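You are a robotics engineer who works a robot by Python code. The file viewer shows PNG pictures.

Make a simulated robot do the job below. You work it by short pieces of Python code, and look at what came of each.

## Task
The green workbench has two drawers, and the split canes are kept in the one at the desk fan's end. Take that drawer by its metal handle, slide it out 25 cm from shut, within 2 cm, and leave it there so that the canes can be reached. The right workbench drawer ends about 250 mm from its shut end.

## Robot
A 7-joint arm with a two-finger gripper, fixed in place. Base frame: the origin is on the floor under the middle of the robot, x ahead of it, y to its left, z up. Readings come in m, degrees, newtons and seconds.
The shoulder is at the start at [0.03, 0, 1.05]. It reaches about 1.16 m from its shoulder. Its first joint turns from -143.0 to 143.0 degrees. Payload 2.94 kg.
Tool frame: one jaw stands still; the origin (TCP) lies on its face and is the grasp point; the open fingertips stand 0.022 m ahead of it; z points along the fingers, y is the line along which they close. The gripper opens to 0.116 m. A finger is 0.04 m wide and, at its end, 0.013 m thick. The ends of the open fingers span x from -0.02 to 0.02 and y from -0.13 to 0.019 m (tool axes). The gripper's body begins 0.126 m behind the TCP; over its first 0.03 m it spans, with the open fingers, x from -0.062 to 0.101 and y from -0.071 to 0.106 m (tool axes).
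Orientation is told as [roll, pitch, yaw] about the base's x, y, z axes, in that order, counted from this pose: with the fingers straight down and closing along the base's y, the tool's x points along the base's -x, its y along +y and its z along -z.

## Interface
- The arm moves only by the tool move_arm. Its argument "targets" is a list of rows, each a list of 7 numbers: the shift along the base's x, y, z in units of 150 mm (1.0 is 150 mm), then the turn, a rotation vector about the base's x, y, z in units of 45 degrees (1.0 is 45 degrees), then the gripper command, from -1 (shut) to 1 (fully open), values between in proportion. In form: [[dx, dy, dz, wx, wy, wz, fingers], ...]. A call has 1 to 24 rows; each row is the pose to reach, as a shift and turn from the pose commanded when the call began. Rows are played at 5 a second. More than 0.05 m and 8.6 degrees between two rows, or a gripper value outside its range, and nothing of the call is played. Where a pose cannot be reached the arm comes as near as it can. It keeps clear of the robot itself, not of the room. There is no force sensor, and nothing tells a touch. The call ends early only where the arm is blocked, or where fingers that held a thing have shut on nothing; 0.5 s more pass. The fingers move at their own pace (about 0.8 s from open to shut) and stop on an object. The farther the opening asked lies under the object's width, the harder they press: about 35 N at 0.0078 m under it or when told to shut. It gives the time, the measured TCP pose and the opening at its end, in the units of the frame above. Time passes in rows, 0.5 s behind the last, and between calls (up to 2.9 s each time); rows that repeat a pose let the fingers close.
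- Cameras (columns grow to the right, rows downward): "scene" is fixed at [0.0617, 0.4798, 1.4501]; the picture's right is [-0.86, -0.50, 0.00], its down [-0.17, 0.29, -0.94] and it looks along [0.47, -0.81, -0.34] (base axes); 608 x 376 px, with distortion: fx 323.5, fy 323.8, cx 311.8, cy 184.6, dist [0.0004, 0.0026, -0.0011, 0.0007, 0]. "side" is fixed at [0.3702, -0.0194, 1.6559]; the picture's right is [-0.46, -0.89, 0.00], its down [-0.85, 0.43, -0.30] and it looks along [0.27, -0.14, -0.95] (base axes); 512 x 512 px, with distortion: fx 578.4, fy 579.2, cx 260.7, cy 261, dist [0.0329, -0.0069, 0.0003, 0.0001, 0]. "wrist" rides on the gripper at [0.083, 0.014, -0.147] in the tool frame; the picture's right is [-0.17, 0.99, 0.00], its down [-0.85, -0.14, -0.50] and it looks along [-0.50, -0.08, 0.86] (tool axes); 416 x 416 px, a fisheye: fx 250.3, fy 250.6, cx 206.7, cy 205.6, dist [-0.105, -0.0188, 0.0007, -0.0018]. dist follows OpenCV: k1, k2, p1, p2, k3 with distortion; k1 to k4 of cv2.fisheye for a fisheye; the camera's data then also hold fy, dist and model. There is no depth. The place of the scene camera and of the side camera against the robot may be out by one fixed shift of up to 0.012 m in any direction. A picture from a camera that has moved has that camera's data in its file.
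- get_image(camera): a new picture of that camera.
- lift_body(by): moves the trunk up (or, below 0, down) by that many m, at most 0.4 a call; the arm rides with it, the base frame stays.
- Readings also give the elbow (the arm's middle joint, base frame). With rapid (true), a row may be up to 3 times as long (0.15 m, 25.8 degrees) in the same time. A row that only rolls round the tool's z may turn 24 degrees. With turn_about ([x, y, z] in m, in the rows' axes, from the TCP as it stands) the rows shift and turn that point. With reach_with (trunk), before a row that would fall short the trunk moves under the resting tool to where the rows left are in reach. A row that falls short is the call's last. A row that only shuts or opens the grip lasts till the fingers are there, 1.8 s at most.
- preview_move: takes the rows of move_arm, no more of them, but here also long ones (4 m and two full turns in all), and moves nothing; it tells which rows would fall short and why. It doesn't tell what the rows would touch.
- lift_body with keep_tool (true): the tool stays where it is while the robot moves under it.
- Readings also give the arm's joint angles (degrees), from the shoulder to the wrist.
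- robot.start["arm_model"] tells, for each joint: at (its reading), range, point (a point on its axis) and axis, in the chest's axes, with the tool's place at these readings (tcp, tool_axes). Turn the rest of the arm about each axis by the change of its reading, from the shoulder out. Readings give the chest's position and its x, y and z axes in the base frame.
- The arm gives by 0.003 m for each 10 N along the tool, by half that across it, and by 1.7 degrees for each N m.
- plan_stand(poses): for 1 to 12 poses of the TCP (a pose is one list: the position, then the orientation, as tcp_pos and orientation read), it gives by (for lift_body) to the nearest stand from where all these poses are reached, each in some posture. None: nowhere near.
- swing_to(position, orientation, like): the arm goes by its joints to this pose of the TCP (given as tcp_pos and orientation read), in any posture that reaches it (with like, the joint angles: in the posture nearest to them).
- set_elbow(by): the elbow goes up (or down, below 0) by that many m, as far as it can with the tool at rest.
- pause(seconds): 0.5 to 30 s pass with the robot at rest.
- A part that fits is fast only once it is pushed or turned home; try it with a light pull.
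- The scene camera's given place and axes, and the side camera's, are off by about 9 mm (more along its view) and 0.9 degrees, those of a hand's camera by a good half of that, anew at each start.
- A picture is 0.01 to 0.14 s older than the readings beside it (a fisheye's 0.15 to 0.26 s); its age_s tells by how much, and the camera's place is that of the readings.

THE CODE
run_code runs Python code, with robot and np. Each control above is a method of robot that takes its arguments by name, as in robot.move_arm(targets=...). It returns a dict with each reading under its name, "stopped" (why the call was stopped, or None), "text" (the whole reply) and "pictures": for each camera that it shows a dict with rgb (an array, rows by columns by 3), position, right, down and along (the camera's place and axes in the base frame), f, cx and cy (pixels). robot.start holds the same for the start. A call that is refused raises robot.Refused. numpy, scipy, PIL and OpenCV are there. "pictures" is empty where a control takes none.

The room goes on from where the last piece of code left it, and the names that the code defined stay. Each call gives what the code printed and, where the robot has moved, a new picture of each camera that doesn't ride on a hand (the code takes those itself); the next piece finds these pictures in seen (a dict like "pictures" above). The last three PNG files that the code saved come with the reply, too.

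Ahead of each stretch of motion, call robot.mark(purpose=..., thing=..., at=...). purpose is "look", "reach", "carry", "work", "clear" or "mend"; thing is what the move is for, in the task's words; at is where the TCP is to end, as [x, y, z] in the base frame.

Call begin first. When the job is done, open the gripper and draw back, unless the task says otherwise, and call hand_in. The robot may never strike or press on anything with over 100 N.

Request:
begin()

```text
The code runs in /workdir/runs/start0.
time_s: 0.0
tcp_pos: [0.4745, -0.2992, 0.9887]
orientation: [0.2, 0.1, 0.1]
width: 0.1161
joint angles: [28.1, 12.9, 6.0, 21.5, -11.4, 18.4, -29.2]
elbow: [0.3256, -0.2166, 1.445]
trunk travel left (down, up): [-0.228, 0.262]
chest position: [0.0025, -0.0027, 1.134]
chest axes: [[1.0, 0.0004, -0.0016], [-0.0004, 1.0, 0.0012], [0.0016, -0.0012, 1.0]]
at 0 s; pictures: scene, side
```

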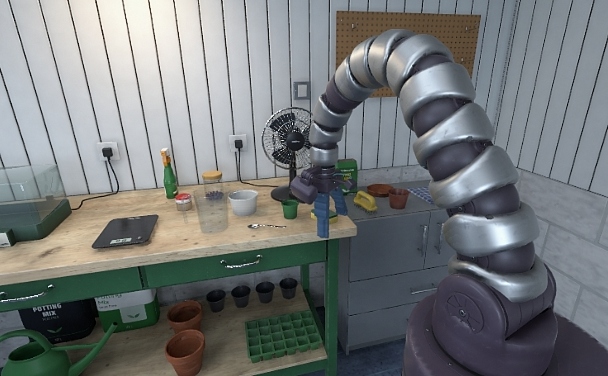

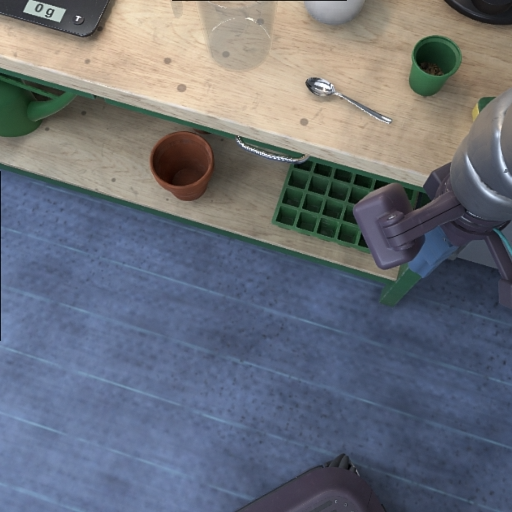

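```python
import cv2, numpy as np
from PIL import Image
print(robot.start.keys())
for k,v in robot.start.items():
    if k not in('pictures',): print(k, v)
P=robot.start['pictures']
for c,d in P.items():
    print(c,{k:v for k,v in d.items() if k!='rgb'})
w=robot.get_image(camera='wrist')
print(w['text'])
W=w['pictures']['wrist']
print({k:v for k,v in W.items() if k!='rgb'})
def up(rgb,name,box=None,s=3):
    im=Image.fromarray(rgb)
    if box: im=im.crop(box)
    im=im.resize((int(im.width*s),int(im.height*s)),Image.LANCZOS); im.save(name)
up(P['scene']['rgb'],'a.png',s=2.5)
up(P['side']['rgb'],'b.png',s=2.2)
up(W['rgb'],'c.png',s=2.5)
```

```text
dict_keys(['stopped', 'text', 'time_s', 'tcp_pos', 'orientation', 'width', 'joint angles', 'elbow', 'trunk travel left (down, up)', 'chest position', 'chest axes', 'pictures', 'arm_model'])
stopped None
text time_s: 0.0
tcp_pos: [0.4745, -0.2992, 0.9887]
orientation: [0.2, 0.1, 0.1]
width: 0.1161
joint angles: [28.1, 12.9, 6.0, 21.5, -11.4, 18.4, -29.2]
elbow: [0.3256, -0.2166, 1.445]
trunk travel left (down, up): [-0.228, 0.262]
chest position: [0.0025, -0.0027, 1.134]
chest axes: [[1.0, 0.0004, -0.0016], [-0.0004, 1.0, 0.0012], [0.0016, -0.0012, 1.0]]
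time_s 0.0
tcp_pos [0.4745, -0.2992, 0.9887]
orientation [0.2, 0.1, 0.1]
width 0.1161
joint angles [28.1, 12.9, 6.0, 21.5, -11.4, 18.4, -29.2]
elbow [0.3256, -0.2166, 1.445]
trunk travel left (down, up) [-0.228, 0.262]
chest position [0.0025, -0.0027, 1.134]
chest axes [[1.0, 0.0004, -0.0016], [-0.0004, 1.0, 0.0012], [0.0016, -0.0012, 1.0]]
arm_model {'at': [28.12, 12.87, 5.99, 21.5, -11.37, 18.43, -29.16], 'range': [[-141.0, 141.0], [-24.0, 37.0], [-36.0, 36.0], [-17.0, 37.0], [-164.0, 164.0], [-39.0, 39.0], [-172.0, 172.0]], 'point': [[0.0283, 0.0013, -0.084], [0.0675, -0.0196, 0.129], [0.1388, -0.0657, 0.2354], [0.3232, -0.2139, 0.3141], [0.3722, -0.2412, 0.2754], [0.4708, -0.2962, 0.1218], [0.4709, -0.2963, 0.0618]], 'axis': [[0.0016, -0.0012, -1.0], [1.4142, 2.6458, -0.001], [1.3804, -0.7383, -1.2448], [2.3003, 3.2074, 0.6487], [0.7192, -0.401, -0.5675], [1.4606, 2.6204, -0.0007], [0.002, -0.0014, -1.0]], 'slides': [False, False, False, False, False, False, False], 'tcp': [0.4713, -0.2966, -0.1412], 'tool_axes': [[-1.0, -0.0005, -0.002], [-0.0005, 1.0, -0.0014], [0.002, -0.0014, -1.0]]}
scene {'position': array([0.0617, 0.4798, 1.4501]), 'right': array([-0.864 , -0.5036,  0.    ]), 'down': array([-0.1703,  0.2921, -0.9411]), 'along': array([ 0.4739, -0.8131, -0.3381]), 'f': 323.5, 'cx': 311.8, 'cy': 184.6, 'fy': 323.8, 'dist': array([ 0.0004,  0.0026, -0.0011,  0.0007,  0.    ]), 'model': 'radial', 'age_s': 0.048}
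wrist {'position': array([ 0.3915, -0.2849,  1.137 ]), 'right': array([ 1.646e-01,  9.863e-01, -1.000e-04]), 'down': array([ 0.854 , -0.1425,  0.5004]), 'along': array([ 0.4936, -0.0825, -0.8658]), 'f': 250.3, 'cx': 206.7, 'cy': 205.6, 'fy': 250.6, 'dist': array([-0.105 , -0.0188,  0.0007, -0.0018]), 'model': 'fisheye', 'age_s': 0.247}
side {'position': array([ 0.3702, -0.0194,  1.6559]), 'right': array([-0.4557, -0.8901,  0.    ]), 'down': array([-0.8497,  0.435 , -0.298 ]), 'along': array([ 0.2653, -0.1358, -0.9546]), 'f': 578.4, 'cx': 260.7, 'cy': 261.0, 'fy': 579.2, 'dist': array([ 0.0329, -0.0069,  0.0003,  0.0001,  0.    ]), 'model': 'radial', 'age_s': 0.078}
taken
{'position': array([ 0.3915, -0.2849,  1.137 ]), 'right': array([ 1.646e-01,  9.863e-01, -1.000e-04]), 'down': array([ 0.854 , -0.1425,  0.5004]), 'along': array([ 0.4936, -0.0825, -0.8658]), 'f': 250.3, 'cx': 206.7, 'cy': 205.6, 'fy': 250.6, 'dist': array([-0.105 , -0.0188,  0.0007, -0.0018]), 'model': 'fisheye', 'age_s': 0.247}
at 0 s; pictures: a.png, b.png, c.png
```

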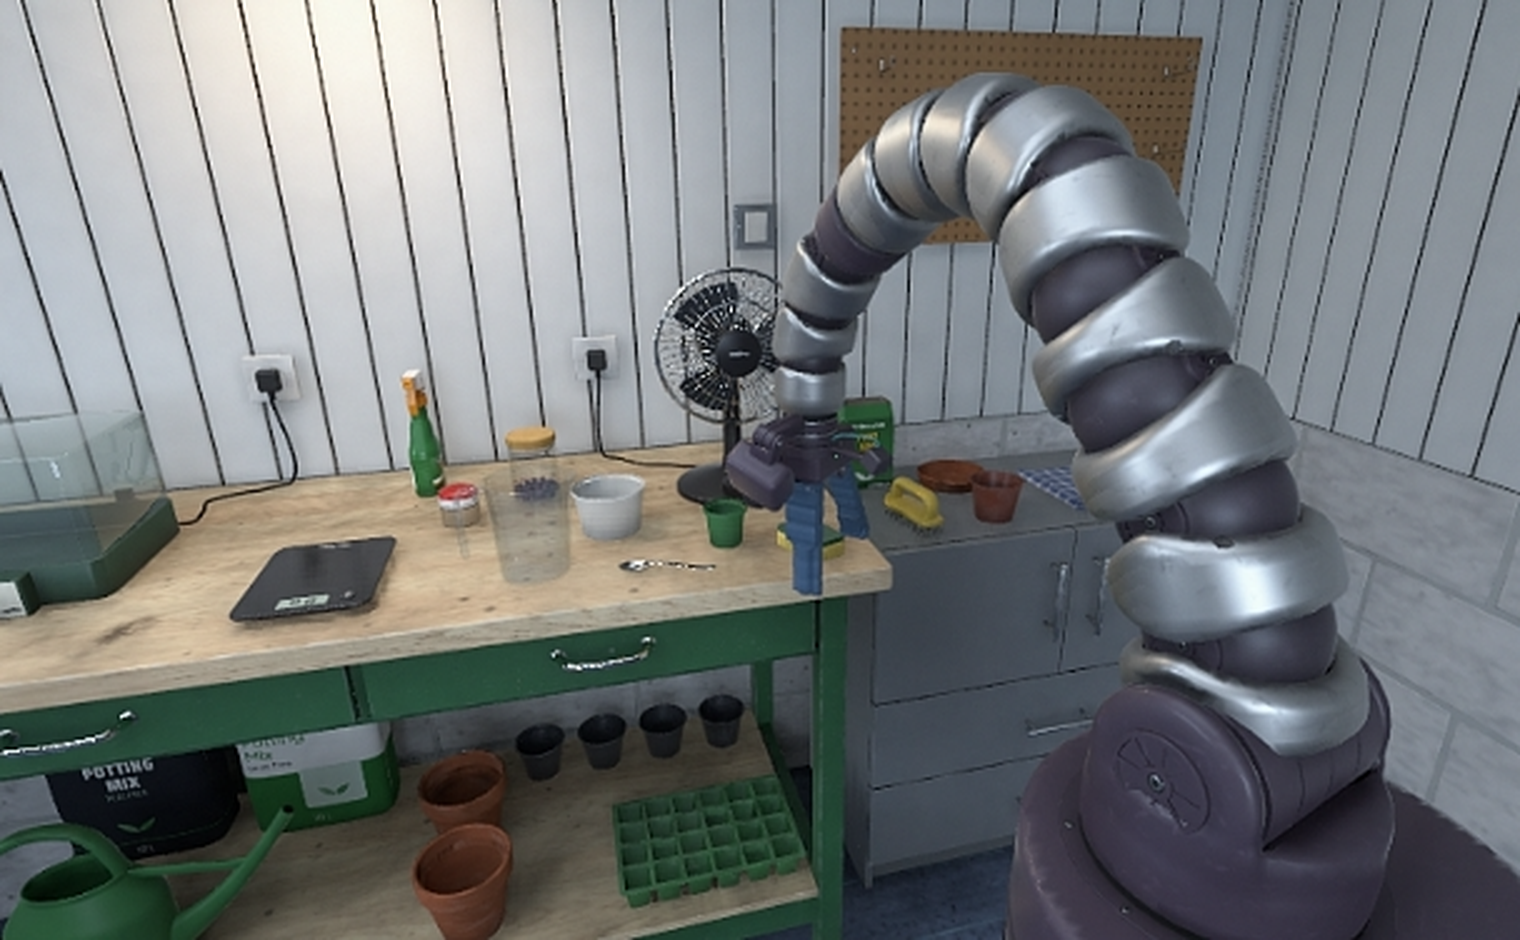

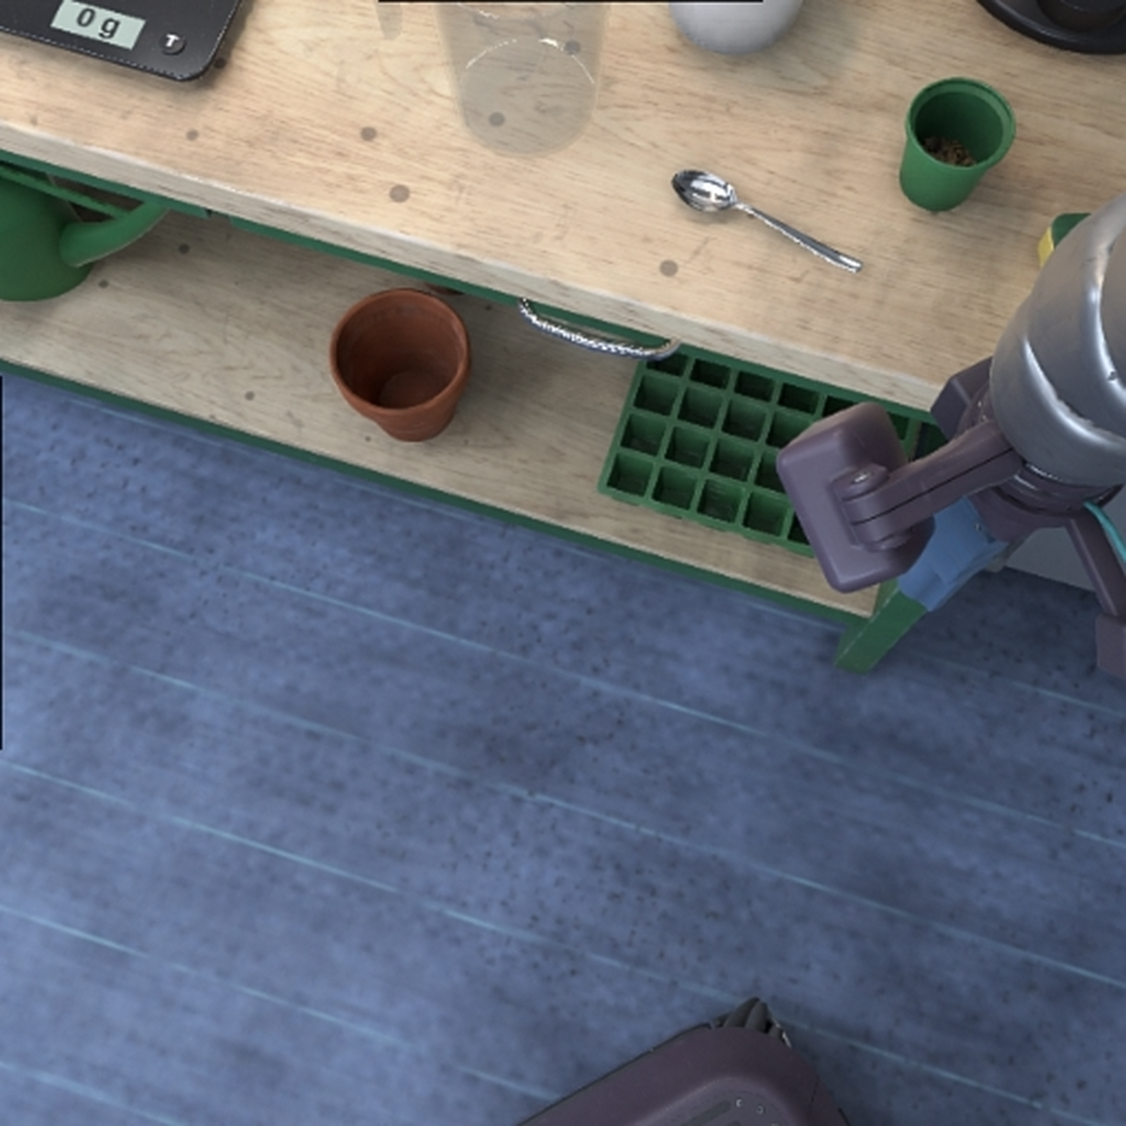

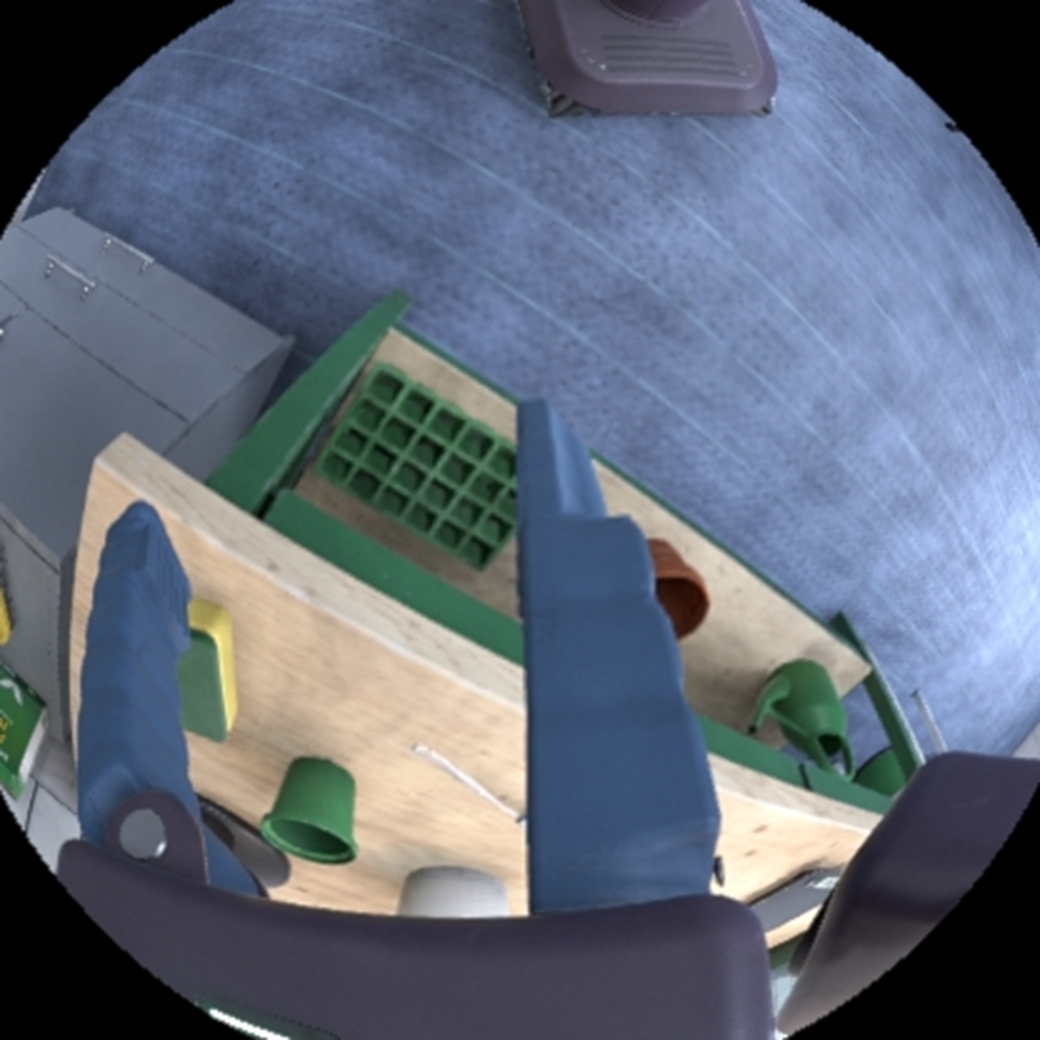

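```python
from PIL import ImageDraw
def crop(rgb,name,box,s=8,grid=10,pts=None):
    im=Image.fromarray(rgb).crop(box)
    im=im.resize((int(im.width*s),int(im.height*s)),Image.BICUBIC)
    d=ImageDraw.Draw(im)
    x0,y0,x1,y1=box
    if grid:
        for x in range((x0//grid+1)*grid,x1,grid):
            X=(x-x0+.5)*s; d.line([(X,0),(X,10)],fill=(255,255,0)); d.text((X+2,10),str(x),fill=(255,255,0))
        for y in range((y0//grid+1)*grid,y1,grid):
            Y=(y-y0+.5)*s; d.line([(0,Y),(10,Y)],fill=(255,255,0)); d.text((12,Y-4),str(y),fill=(255,255,0))
    if pts is not None:
        for p in pts:
            X=(p[0]-x0+.5)*s;Y=(p[1]-y0+.5)*s
            d.ellipse([X-2,Y-2,X+2,Y+2],outline=(255,0,0))
    im.save(name)
crop(P['scene']['rgb'],'a.png',(200,235,290,290),s=12)
crop(P['side']['rgb'],'b.png',(220,115,330,185),s=10)
crop(P['scene']['rgb'],'c.png',(120,200,380,376),s=5,grid=20)
```

```text
at 0 s; pictures: a.png, b.png, c.png
```

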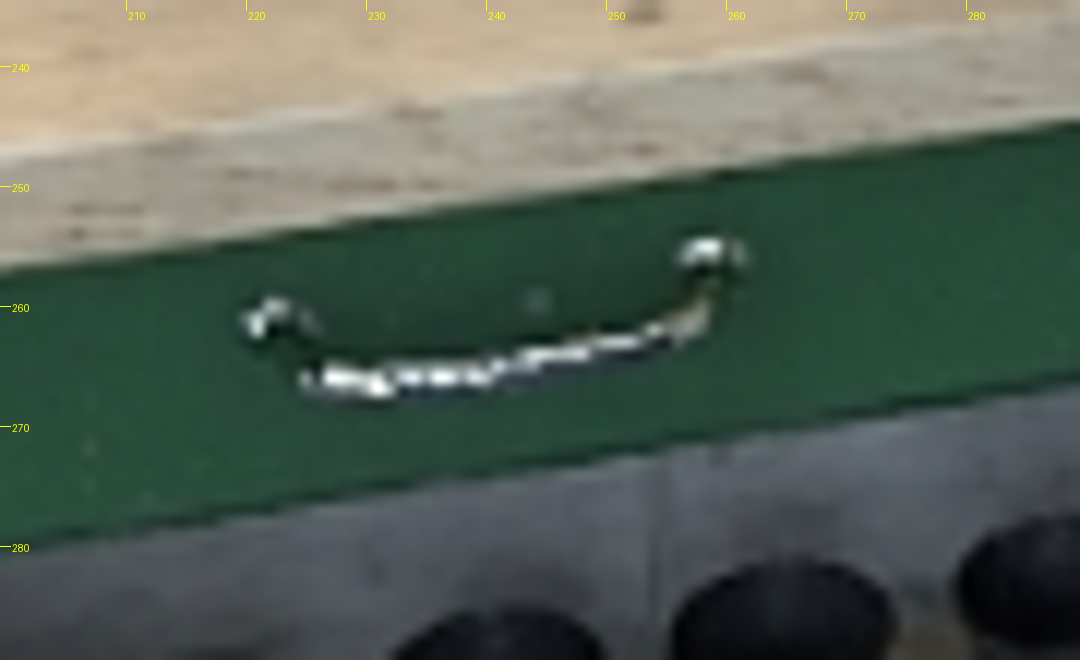

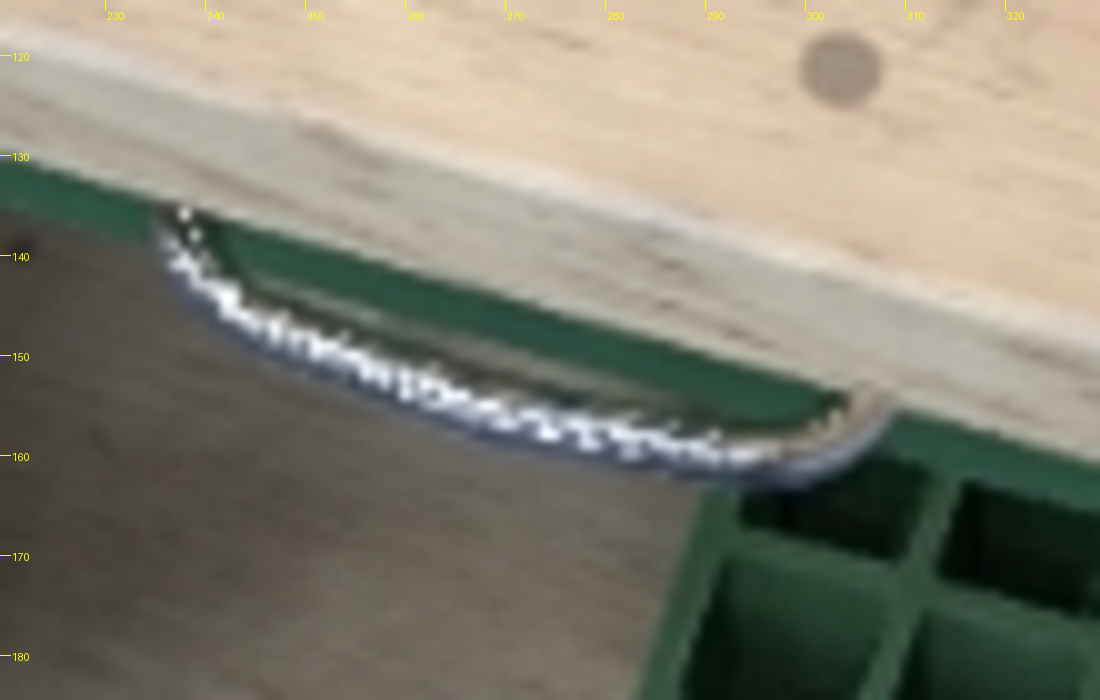

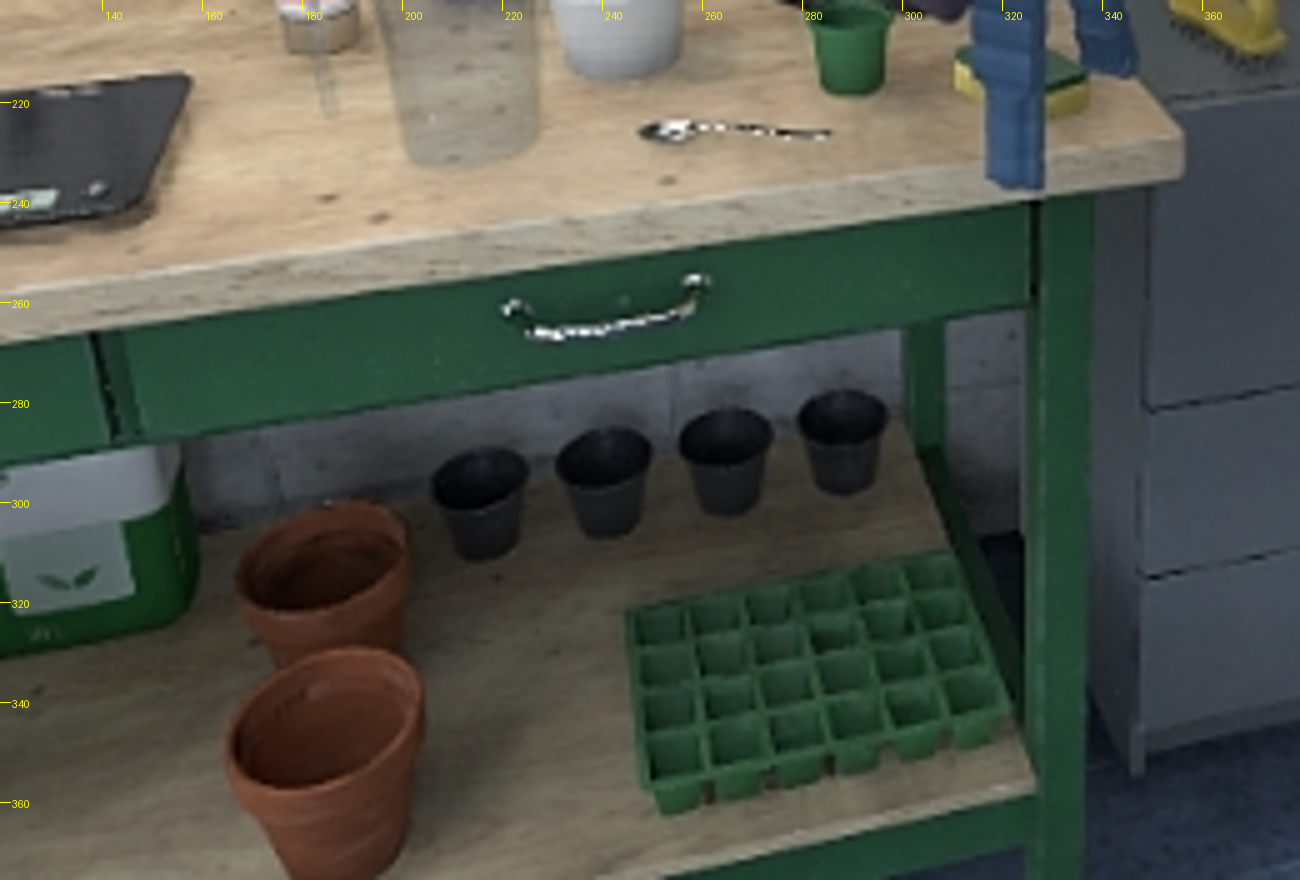

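```python
from scipy.spatial.transform import Rotation as Rot
from scipy.optimize import least_squares
def KK(c): return np.array([[c['f'],0,c['cx']],[0,c['fy'],c['cy']],[0,0,1.]])
def RR(c):
    M=np.array([c['right'],c['down'],c['along']],float).T
    u,s,vt=np.linalg.svd(M); return u@vt
def ray(c,p):
    p=np.array(p,float).reshape(1,1,2)
    if c['model']=='fisheye': q=cv2.fisheye.undistortPoints(p,KK(c),np.array(c['dist'],float))
    else: q=cv2.undistortPoints(p,KK(c),np.array(c['dist'],float))
    d=RR(c)@np.array([*q.ravel(),1]); return np.array(c['position'],float),d/np.linalg.norm(d)
def proj(c,X):
    X=np.array(X,float).reshape(-1,3); Y=(X-c['position'])@RR(c)
    if c['model']=='fisheye': q,_=cv2.fisheye.projectPoints(Y.reshape(-1,1,3),np.zeros(3),np.zeros(3),KK(c),np.array(c['dist'],float))
    else: q,_=cv2.projectPoints(Y,np.zeros(3),np.zeros(3),KK(c),np.array(c['dist'],float))
    return q.reshape(-1,2)
def tri(obs):
    A=np.zeros((3,3));b=np.zeros(3);rs=[ray(c,p) for c,p in obs]
    for o,d in rs:
        M=np.eye(3)-np.outer(d,d);A+=M;b+=M@o
    X=np.linalg.solve(A,b)
    return X,[round(float(np.linalg.norm(np.cross(X-o,d))),4) for o,d in rs]
def onz(c,p,z):
    o,d=ray(c,p); return o+d*(z-o[2])/d[2]
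np.set_printoptions(precision=4,suppress=True)
S=P['scene'];D=P['side']
print('handle mid',tri([(S,(242,265)),(D,(269,154.5))]))
print('knot',tri([(S,(253.3,235.3)),(D,(303.6,121.4))]))
print('knot2',tri([(S,(195.2,243)),(D,(181.2,87.5))]))
print('knot3',tri([(S,(185,239)),(D,(167,60.5))]))
print('spoon end',tri([(S,(285.5,226.2)),(D,(391,121)),(W,(165.5,298.6))]))
print('tray corner',tri([(S,(248.5,356)),(D,(271.5,221.5))]))
print('bench corner',tri([(S,(356,226)),(W,(37.5,184))]))
crop(W['rgb'],'a.png',(0,100,220,380),s=5,grid=20)
crop(D['rgb'],'b.png',(0,0,256,200),s=5,grid=20)
crop(D['rgb'],'c.png',(256,60,512,320),s=5,grid=20)
```

```text
handle mid (array([ 0.7638, -0.2368,  0.8009]), [0.0006, 0.0006])
knot (array([ 0.7411, -0.2806,  0.9039]), [0.0005, 0.0005])
knot2 (array([ 0.8767, -0.1447,  0.9016]), [0.0002, 0.0002])
knot3 (array([ 0.9288, -0.1456,  0.9017]), [0.0007, 0.0007])
spoon end (array([ 0.6852, -0.3984,  0.8986]), [0.0027, 0.0012, 0.0028])
tray corner (array([ 0.8226, -0.2849,  0.3034]), [0.0036, 0.0036])
bench corner (array([ 0.4539, -0.5131,  0.9113]), [0.0006, 0.0006])
at 0 s; pictures: a.png, b.png, c.png
```

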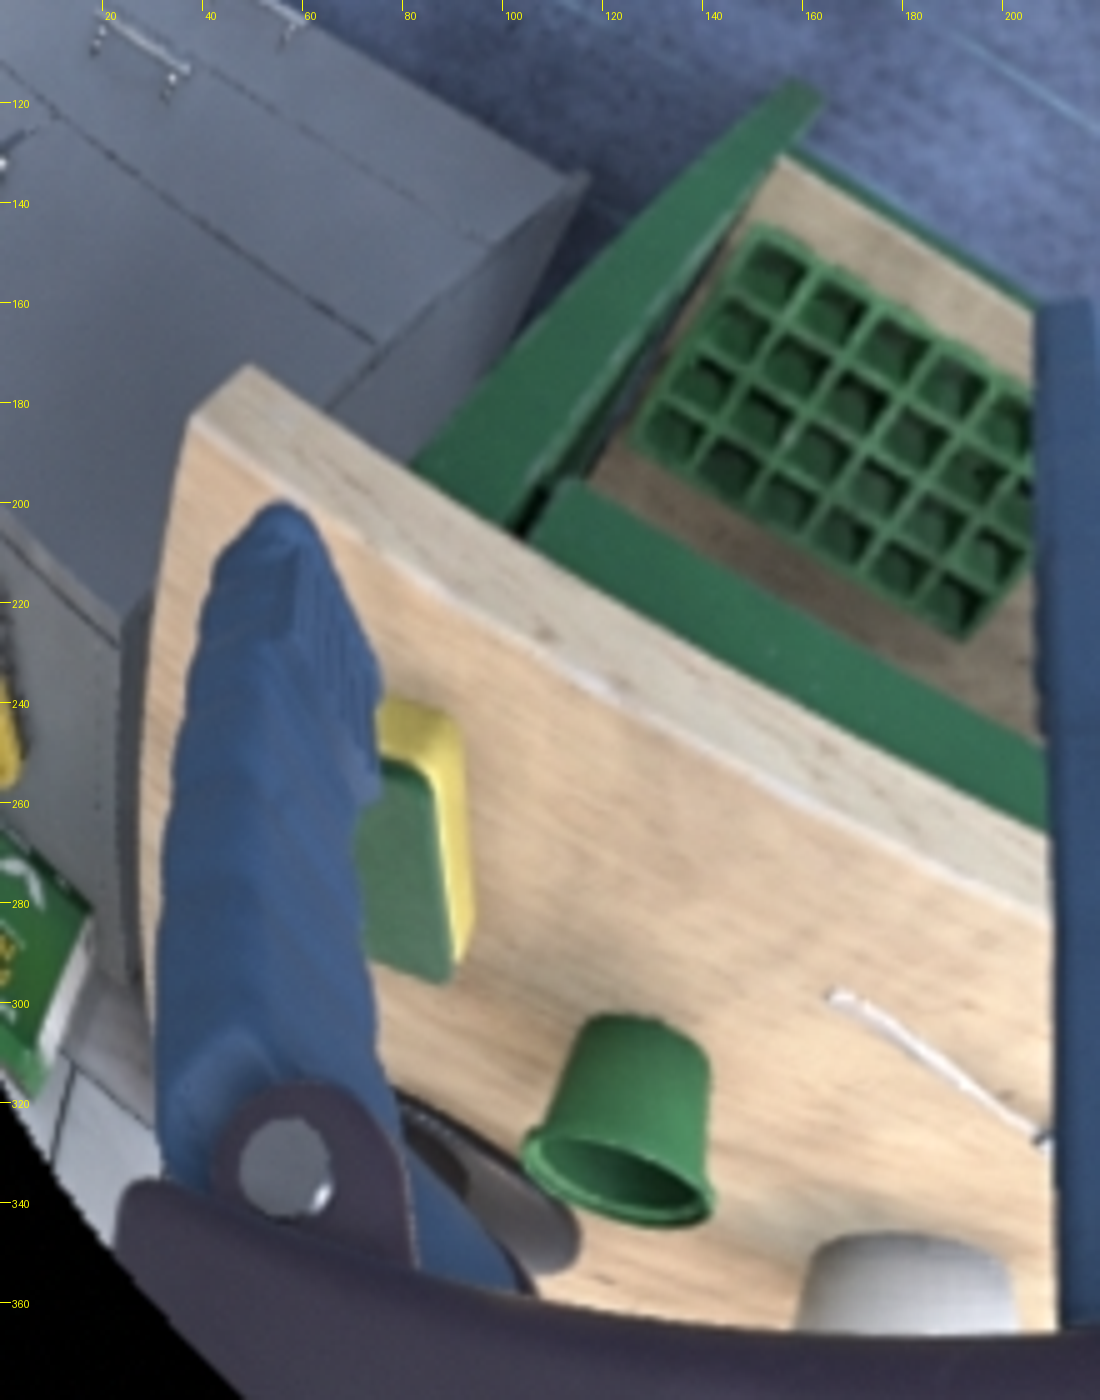

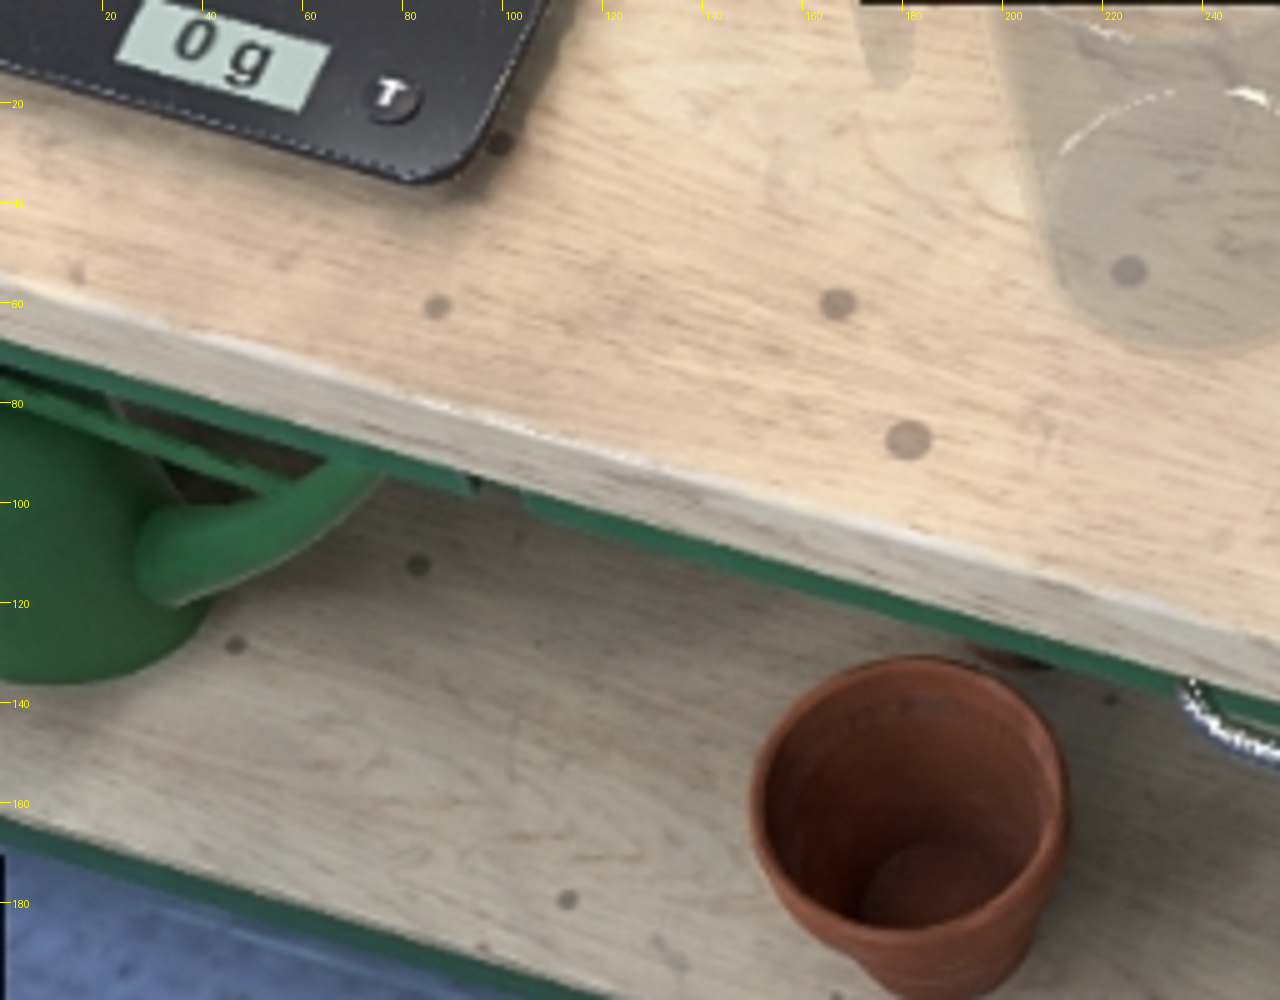

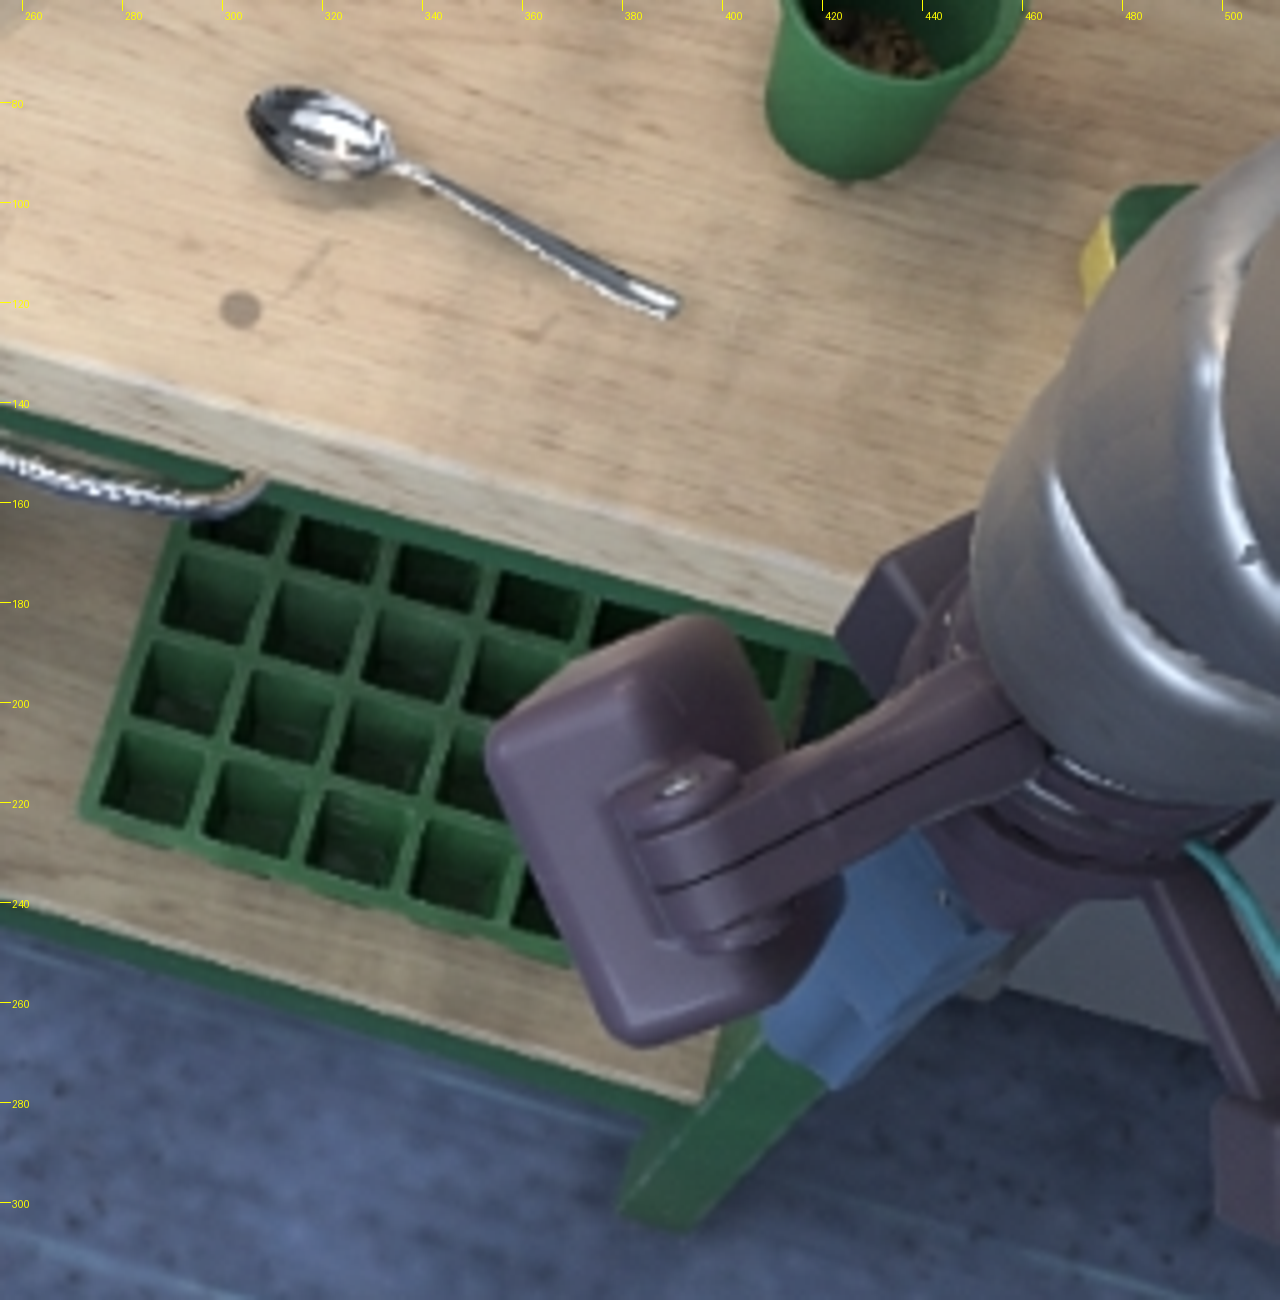

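```python
from scipy.ndimage import map_coordinates
def edge_pts(c,p0,p1,half=4,n=30,fn=None,sign=-1):
    g=c['rgb'].astype(float); g=g[...,0] if fn is None else fn(g)
    out=[]
    for t in np.linspace(0,1,n):
        x,y=np.array(p0)*(1-t)+np.array(p1)*t
        ys=np.arange(y-half,y+half,.1)
        v=map_coordinates(g,[ys,np.full_like(ys,x)],order=3)
        d=np.gradient(v)*sign; d=np.clip(d-0.4*d.max(),0,None)
        out.append((x,(d*ys).sum()/d.sum()))
    return np.array(out)
def fitl(X):
    m=X.mean(0);u,s,vt=np.linalg.svd(X-m);d=vt[0]*np.sign(vt[0][0]);return m,d,np.degrees(np.arctan2(d[1],d[0])),s[1]/np.sqrt(len(X))
eD=np.vstack([edge_pts(D,(5,68.5),(230,133),3),edge_pts(D,(315,157),(415,185),3,12)])
eS=edge_pts(S,(10,283),(310,241),3)
eW=np.vstack([edge_pts(W,(86,195),(140,228),4,15),edge_pts(W,(140,228),(205,264),4,15)])
for nme,c,e in(('D',D,eD),('S',S,eS),('W',W,eW)):
    for z in (0.85,0.86,0.87):
        X=np.array([onz(c,p,z) for p in e]); m,d,a,r=fitl(X)
        print(nme,z,m,round(a,2),round(r,4),'offset from handle', round(float((m-[0.7638,-0.2368,0])@np.array([d[1],-d[0],0])),4))
# top edge
for c,pp in((D,[(20,60),(100,83),(200,111),(400,170)]),(S,[(130,256),(200,247),(300,234)]),(W,[(80,212),(120,237),(160,259),(200,279)])):
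    X=np.array([onz(c,p,0.902) for p in pp]); m,d,a,r=fitl(X); print(m,a,r,float((m-[0.7638,-0.2368,0])@np.array([d[1],-d[0],0])))
print('feet',onz(S,(222.5,261),0.801),onz(S,(258.8,255.7),0.801))
print('bow',[onz(D,p,0.801) for p in [(238,137),(243,145),(255,151),(269,155),(283,158.5),(297,160.5),(306,155)]])
print('drawer lower right',tri([(S,(325.5,260)),(W,(113,195.5))]))
print('drawer lower left',tri([(S,(148.5,287.5)),(D,(104.5,101.5))]))
```

```text
code4:11: RuntimeWarning: invalid value encountered in scalar divide
  out.append((x,(d*ys).sum()/d.sum()))
D 0.85 [ 0.8541 -0.1348  0.85  ] 45.44 0.0002 offset from handle -0.0072
D 0.86 [ 0.8481 -0.1334  0.86  ] 45.44 0.0002 offset from handle -0.0125
D 0.87 [ 0.842 -0.132  0.87 ] 45.44 0.0002 offset from handle -0.0178
S 0.85 [ 0.9397 -0.0704  0.85  ] 45.89 0.0006 offset from handle 0.0105
S 0.86 [ 0.9251 -0.0612  0.86  ] 45.89 0.0006 offset from handle -0.0064
S 0.87 [ 0.9105 -0.052   0.87  ] 45.89 0.0006 offset from handle -0.0233
W 0.85 [ 0.55   -0.4219  0.85  ] 27.58 0.0189 offset from handle 0.0651
W 0.86 [ 0.5445 -0.4171  0.86  ] 27.58 0.0182 offset from handle 0.0583
W 0.87 [ 0.539  -0.4123  0.87  ] 27.58 0.0175 offset from handle 0.0515
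[ 0.8517 -0.1263  0.902 ] 44.96042334456369 0.000997134663445572 -0.016110382485734667
[ 0.8121 -0.165   0.902 ] 45.485930581313305 0.00013729030942877436 -0.015865780489938426
[ 0.5733 -0.4006  0.902 ] 45.067161331562964 0.00010858646911654075 -0.01919360928259276
feet [ 0.8404 -0.2207  0.801 ] [ 0.7503 -0.3138  0.801 ]
bow [array([ 0.8162, -0.2055,  0.801 ]), array([ 0.7993, -0.2063,  0.801 ]), array([ 0.7805, -0.2189,  0.801 ]), array([ 0.7635, -0.236 ,  0.801 ]), array([ 0.7474, -0.2535,  0.801 ]), array([ 0.7338, -0.2722,  0.801 ]), array([ 0.7358, -0.29  ,  0.801 ])]
drawer lower right (array([ 0.5667, -0.4949,  0.7411]), [0.0007, 0.0007])
drawer lower left (array([ 1.0186, -0.0376,  0.7401]), [0.0029, 0.0029])
at 0 s; pictures: none, as the robot has not moved
```

```python
AM=robot.start['arm_model']
q0=np.array(AM['at']);rng=np.array(AM['range']);pts=np.array(AM['point']);axs=np.array(AM['axis'])
chest0=np.array(robot.start['chest position']);CA=np.array(robot.start['chest axes']).T
def fk(q,dz=0,full=False):
    R=np.eye(3);t=np.zeros(3);js=[]
    for i in range(7):
        js.append(R@pts[i]+t)
        Ri=Rot.from_rotvec(axs[i]*np.radians(q[i]-q0[i])).as_matrix()
        t=R@(pts[i]-Ri@pts[i])+t;R=R@Ri
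    p=R@np.array(AM['tcp'])+t;T=R@np.array(AM['tool_axes']).T
    off=chest0+[0,0,dz]
    if full: return CA@p+off,CA@T,np.array(js)@CA.T+off
    return CA@p+off,CA@T
R0=np.diag([-1.,1,-1])
def o2R(o): return Rot.from_euler('xyz',o,degrees=True).as_matrix()@R0
def R2o(R): return Rot.from_matrix(R@R0.T).as_euler('xyz',degrees=True)
print(fk(q0))
ang=np.radians(45.3); tt=np.array([np.cos(ang),np.sin(ang),0]); nn=np.array([np.sin(ang),-np.cos(ang),0]); zz=np.array([0,0,1.])
H=np.array([0.7638,-0.2368,0.801])
def graspR(pitch,sgn):
    a=np.radians(pitch); z=nn*np.cos(a)-zz*np.sin(a); y=sgn*(zz*np.cos(a)+nn*np.sin(a)); return np.array([np.cross(y,z),y,z]).T
gain=np.linalg.norm(axs,axis=1)
def ik(p,R,qi,dz=0,w=1e-5):
    def f(q):
        a,b=fk(q,dz); return np.r_[a-p,0.3*Rot.from_matrix(b@R.T).as_rotvec(),w*(q-qi)*gain]
    r=least_squares(f,np.clip(qi,rng[:,0]+1e-3,rng[:,1]-1e-3),bounds=(rng[:,0],rng[:,1])); return r.x,np.linalg.norm(r.fun[:6])
Rs=o2R(robot.start['orientation']);ps=np.array(robot.start['tcp_pos'])
def row(p,R,g,pc,Rc): return [*((p-pc)/0.15),*(np.degrees(Rot.from_matrix(R@Rc.T).as_rotvec())/45),g]
for sgn in(1,-1):
    for pitch in(0,15,30):
        R=graspR(pitch,sgn); o=R2o(R)
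        print('sgn',sgn,'pitch',pitch,'ori',o,'turn',np.degrees(Rot.from_matrix(R@Rs.T).magnitude()))
        r=robot.plan_stand(poses=[[*map(float,H-nn*d),*map(float,o)] for d in(0,0.125,0.25,0.33)]); print('  ',r['text'])
        r=robot.preview_move(targets=[row(H-nn*d,R,0,ps,Rs) for d in(0.12,0,0.125,0.25,0.33)]); print('  ',r['text'])
```

```text
(array([ 0.4737, -0.2989,  0.9917]), array([[-1.    , -0.0009,  0.0004],
       [-0.0009,  1.    , -0.0002],
       [-0.0004, -0.0002, -1.    ]]))
sgn 1 pitch 0 ori [  90.     0.  -134.7] turn 148.47589577053714
   by: 0.0
   every row is in reach
sgn 1 pitch 15 ori [  75.     0.  -134.7] turn 144.5076914937904
   by: 0.0
   every row is in reach
sgn 1 pitch 30 ori [  60.     0.  -134.7] turn 141.1293463496169
   by: 0.0
   every row is in reach
sgn -1 pitch 0 ori [-90.    0.   45.3] turn 98.70098327050286
   by: 0.0
   every row is in reach
sgn -1 pitch 15 ori [-75.    0.   45.3] turn 86.01826345405529
   by: 0.0
   every row is in reach
sgn -1 pitch 30 ori [-60.    0.   45.3] turn 74.01663459834978
   by: 0.0
   every row is in reach
at 0 s; pictures: scene, side
```

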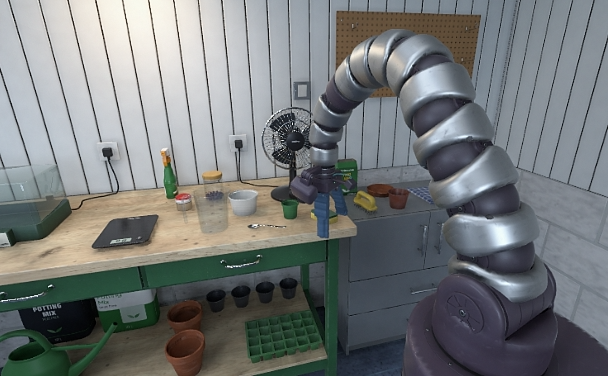

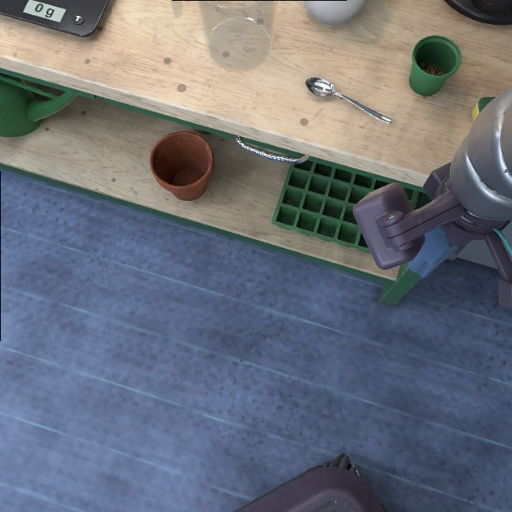

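```python
def g_of(w): return 2*w/0.116-1
def ease(n,a=0.25):
    t=(np.arange(n)+.5)/n; v=np.minimum(1,np.minimum(t,1-t)/a); v=np.sin(v*np.pi/2); return np.cumsum(v)/v.sum()
def path(p0,Ra,p1,Rb,n,bulge=np.zeros(3)):
    rv=Rot.from_matrix(Rb@Ra.T).as_rotvec()
    return [(p0+(p1-p0)*s+bulge*4*s*(1-s),Rot.from_rotvec(rv*s).as_matrix()@Ra) for s in ease(n)]
for pitch in(0,10):
    Rg=graspR(pitch,-1)
    pre=H-Rg[:,2]*0.09+Rg[:,1]*0.015
    pa=path(ps,Rs,pre,Rg,16,-nn*0.025)
    q=q0.copy()
    print('pitch',pitch)
    for p,R in pa[1::2]+[(H-nn*d,Rg) for d in(0,0.05,0.1,0.15,0.2,0.25,0.3,0.34)]:
        q,e=ik(p,R,q); _,_,js=fk(q,full=True)
        body=np.array([[x,y,z] for x in(-.062,.12) for y in(-.071,.106) for z in(-.126,-.2)]+[[x,y,.022] for x in(-.02,.02) for y in(-.07,.019)])@R.T+p
        print(p,q.round(1),round(e,4),'max off',round(((body-H)@nn).max(),3),'arm',((js[3:]-H)@nn).round(2),js[3:,2].round(2))
    print(robot.preview_move(targets=[row(p,R,g_of(.04),ps,Rs) for p,R in pa]+[row(H-nn*d,Rg,0,ps,Rs) for d in(0,0.125,0.25,0.34)])['text'])
```

```text
pitch 0
[ 0.4836 -0.2882  0.9771] [ 26.2  13.    4.2  22.7 -13.1  15.4 -25.1] 0.0 max off -0.079 arm [-0.33 -0.28 -0.18 -0.18] [1.45 1.4  1.24 1.18]
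[ 0.5073 -0.2636  0.9491] [ 22.9  14.   -4.9  25.1 -13.6   8.7 -11.1] 0.0 max off -0.093 arm [-0.35 -0.31 -0.24 -0.22] [1.43 1.38 1.2  1.14]
[ 0.5367 -0.2395  0.9182] [ 22.8  15.6 -22.8  25.2  -6.3   4.9   9.3] 0.0 max off -0.089 arm [-0.42 -0.38 -0.29 -0.26] [1.36 1.3  1.14 1.09]
[ 0.5694 -0.2188  0.8874] [ 21.3  18.8 -36.   24.4 -40.3   6.6  65.3] 0.0 max off -0.085 arm [-0.5  -0.47 -0.33 -0.29] [1.26 1.21 1.07 1.03]
[ 0.6054 -0.2012  0.8565] [ 23.8  23.3 -36.   21.6 -64.3  14.8  80.3] 0.0 max off -0.081 arm [-0.49 -0.47 -0.36 -0.31] [1.21 1.14 0.99 0.96]
[ 0.6447 -0.187   0.8256] [ 25.4  29.8 -27.6  17.4 -92.4  23.4  74.5] 0.0 max off -0.077 arm [-0.46 -0.45 -0.37 -0.31] [1.13 1.07 0.9  0.88]
[ 0.6831 -0.1769  0.7976] [   9.8   36.6  -10.8   10.5 -119.6   25.2   62.6] 0.0 max off -0.071 arm [-0.47 -0.46 -0.36 -0.3 ] [1.03 0.97 0.82 0.81]
[ 0.6998 -0.1735  0.786 ] [  -3.3   37.    -2.7   10.4 -124.6   24.3   66.6] 0.0205 max off -0.068 arm [-0.48 -0.46 -0.36 -0.3 ] [1.01 0.95 0.81 0.81]
[ 0.7638 -0.2368  0.801 ] [   4.    36.9   -2.1    7.6 -129.5   19.8   60.1] 0.0477 max off 0.022 arm [-0.45 -0.42 -0.29 -0.23] [1.02 0.96 0.85 0.84]
[ 0.7283 -0.2016  0.801 ] [  -0.    37.    -2.4    8.9 -126.6   22.3   62.5] 0.0256 max off -0.028 arm [-0.47 -0.44 -0.32 -0.26] [1.01 0.96 0.83 0.82]
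[ 0.6927 -0.1665  0.801 ] [  -4.4   37.    -2.8   10.3 -123.1   24.9   65.7] 0.0079 max off -0.078 arm [-0.49 -0.47 -0.37 -0.31] [1.01 0.95 0.81 0.81]
[ 0.6572 -0.1313  0.801 ] [  -7.3   36.    -4.5   13.4 -118.9   27.8   72.5] 0.0 max off -0.128 arm [-0.5  -0.5  -0.41 -0.35] [1.03 0.96 0.8  0.8 ]
[ 0.6216 -0.0961  0.801 ] [ -10.8   35.1   -6.5   16.2 -112.1   29.8   79.3] 0.0 max off -0.178 arm [-0.53 -0.53 -0.46 -0.4 ] [1.04 0.98 0.8  0.8 ]
[ 0.5861 -0.061   0.801 ] [ -15.3   34.8   -8.4   17.7 -104.    30.9   83.7] 0.0 max off -0.228 arm [-0.56 -0.57 -0.51 -0.45] [1.05 0.98 0.8  0.8 ]
[ 0.5506 -0.0258  0.801 ] [-20.3  34.7 -10.2  18.4 -95.3  31.5  86.5] 0.0 max off -0.278 arm [-0.61 -0.61 -0.56 -0.5 ] [1.05 0.99 0.8  0.8 ]
[0.5221 0.0024 0.801 ] [-24.7  34.7 -11.6  18.6 -88.2  31.9  87.7] 0.0 max off -0.318 arm [-0.64 -0.65 -0.6  -0.54] [1.05 0.99 0.8  0.8 ]
every row is in reach
pitch 10
[ 0.4835 -0.2882  0.978 ] [ 26.2  13.    4.5  22.6 -12.9  15.7 -25.8] 0.0 max off -0.078 arm [-0.33 -0.28 -0.18 -0.18] [1.45 1.4  1.24 1.18]
[ 0.5072 -0.2634  0.9522] [ 22.7  13.8  -2.8  24.7 -14.4   9.7 -14. ] 0.0 max off -0.093 arm [-0.35 -0.3  -0.23 -0.22] [1.43 1.38 1.21 1.15]
[ 0.5364 -0.2392  0.9237] [ 21.6  15.4 -17.5  25.2  -9.8   5.4   3.3] 0.0 max off -0.088 arm [-0.4  -0.36 -0.28 -0.25] [1.38 1.32 1.16 1.1 ]
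[ 0.569  -0.2183  0.8953] [ 25.2  16.7 -35.6  22.9  -8.6   6.4  27.5] 0.0 max off -0.083 arm [-0.48 -0.44 -0.32 -0.28] [1.29 1.24 1.09 1.05]
[ 0.6048 -0.2007  0.8668] [ 22.5  21.3 -36.   22.5 -57.6  10.9  74.4] 0.0 max off -0.077 arm [-0.5  -0.47 -0.35 -0.3 ] [1.23 1.17 1.03 0.99]
[ 0.644  -0.1863  0.8383] [ 26.7  26.4 -32.4  18.7 -78.7  19.   72.2] 0.0 max off -0.069 arm [-0.47 -0.45 -0.36 -0.3 ] [1.17 1.11 0.95 0.92]
[ 0.6823 -0.1761  0.8125] [  23.    32.2  -22.    14.7 -105.8   23.7   64.4] 0.0 max off -0.061 arm [-0.45 -0.44 -0.36 -0.3 ] [1.1  1.04 0.88 0.86]
[ 0.6989 -0.1726  0.8019] [  16.6   34.8  -15.4   12.  -116.2   23.9   59.7] 0.0 max off -0.057 arm [-0.45 -0.44 -0.35 -0.29] [1.05 1.   0.85 0.84]
[ 0.7638 -0.2368  0.801 ] [   3.8   36.    -2.4    7.2 -119.5   17.2   51.8] 0.0265 max off 0.034 arm [-0.44 -0.41 -0.27 -0.21] [1.03 0.98 0.87 0.86]
[ 0.7283 -0.2016  0.801 ] [  -0.4   36.8   -2.6    6.9 -116.1   19.2   51.6] 0.002 max off -0.016 arm [-0.47 -0.44 -0.31 -0.25] [1.02 0.97 0.85 0.84]
[ 0.6927 -0.1665  0.801 ] [   4.3   33.5   -9.    14.7 -117.5   24.1   69.4] 0.0 max off -0.066 arm [-0.46 -0.45 -0.36 -0.3 ] [1.07 1.01 0.85 0.84]
[ 0.6572 -0.1313  0.801 ] [   2.    32.6  -11.9   17.6 -111.5   26.    77.1] 0.0 max off -0.116 arm [-0.48 -0.48 -0.41 -0.35] [1.09 1.02 0.85 0.84]
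[ 0.6216 -0.0961  0.801 ] [  -2.2   32.2  -14.1   19.4 -103.9   27.1   82.8] 0.0 max off -0.166 arm [-0.52 -0.52 -0.46 -0.4 ] [1.09 1.03 0.85 0.84]
[ 0.5861 -0.061   0.801 ] [ -7.6  32.  -15.9  20.6 -95.6  27.6  87.1] 0.0 max off -0.216 arm [-0.56 -0.56 -0.51 -0.45] [1.1  1.03 0.85 0.84]
[ 0.5506 -0.0258  0.801 ] [-13.9  32.  -17.3  21.2 -86.9  27.8  89.9] 0.0 max off -0.266 arm [-0.61 -0.61 -0.56 -0.5 ] [1.1  1.03 0.85 0.84]
[0.5221 0.0024 0.801 ] [-19.2  32.  -18.3  21.4 -79.8  27.8  91. ] 0.0 max off -0.306 arm [-0.65 -0.65 -0.6  -0.54] [1.1  1.03 0.85 0.84]
every row is in reach
at 0 s; pictures: scene, side
```

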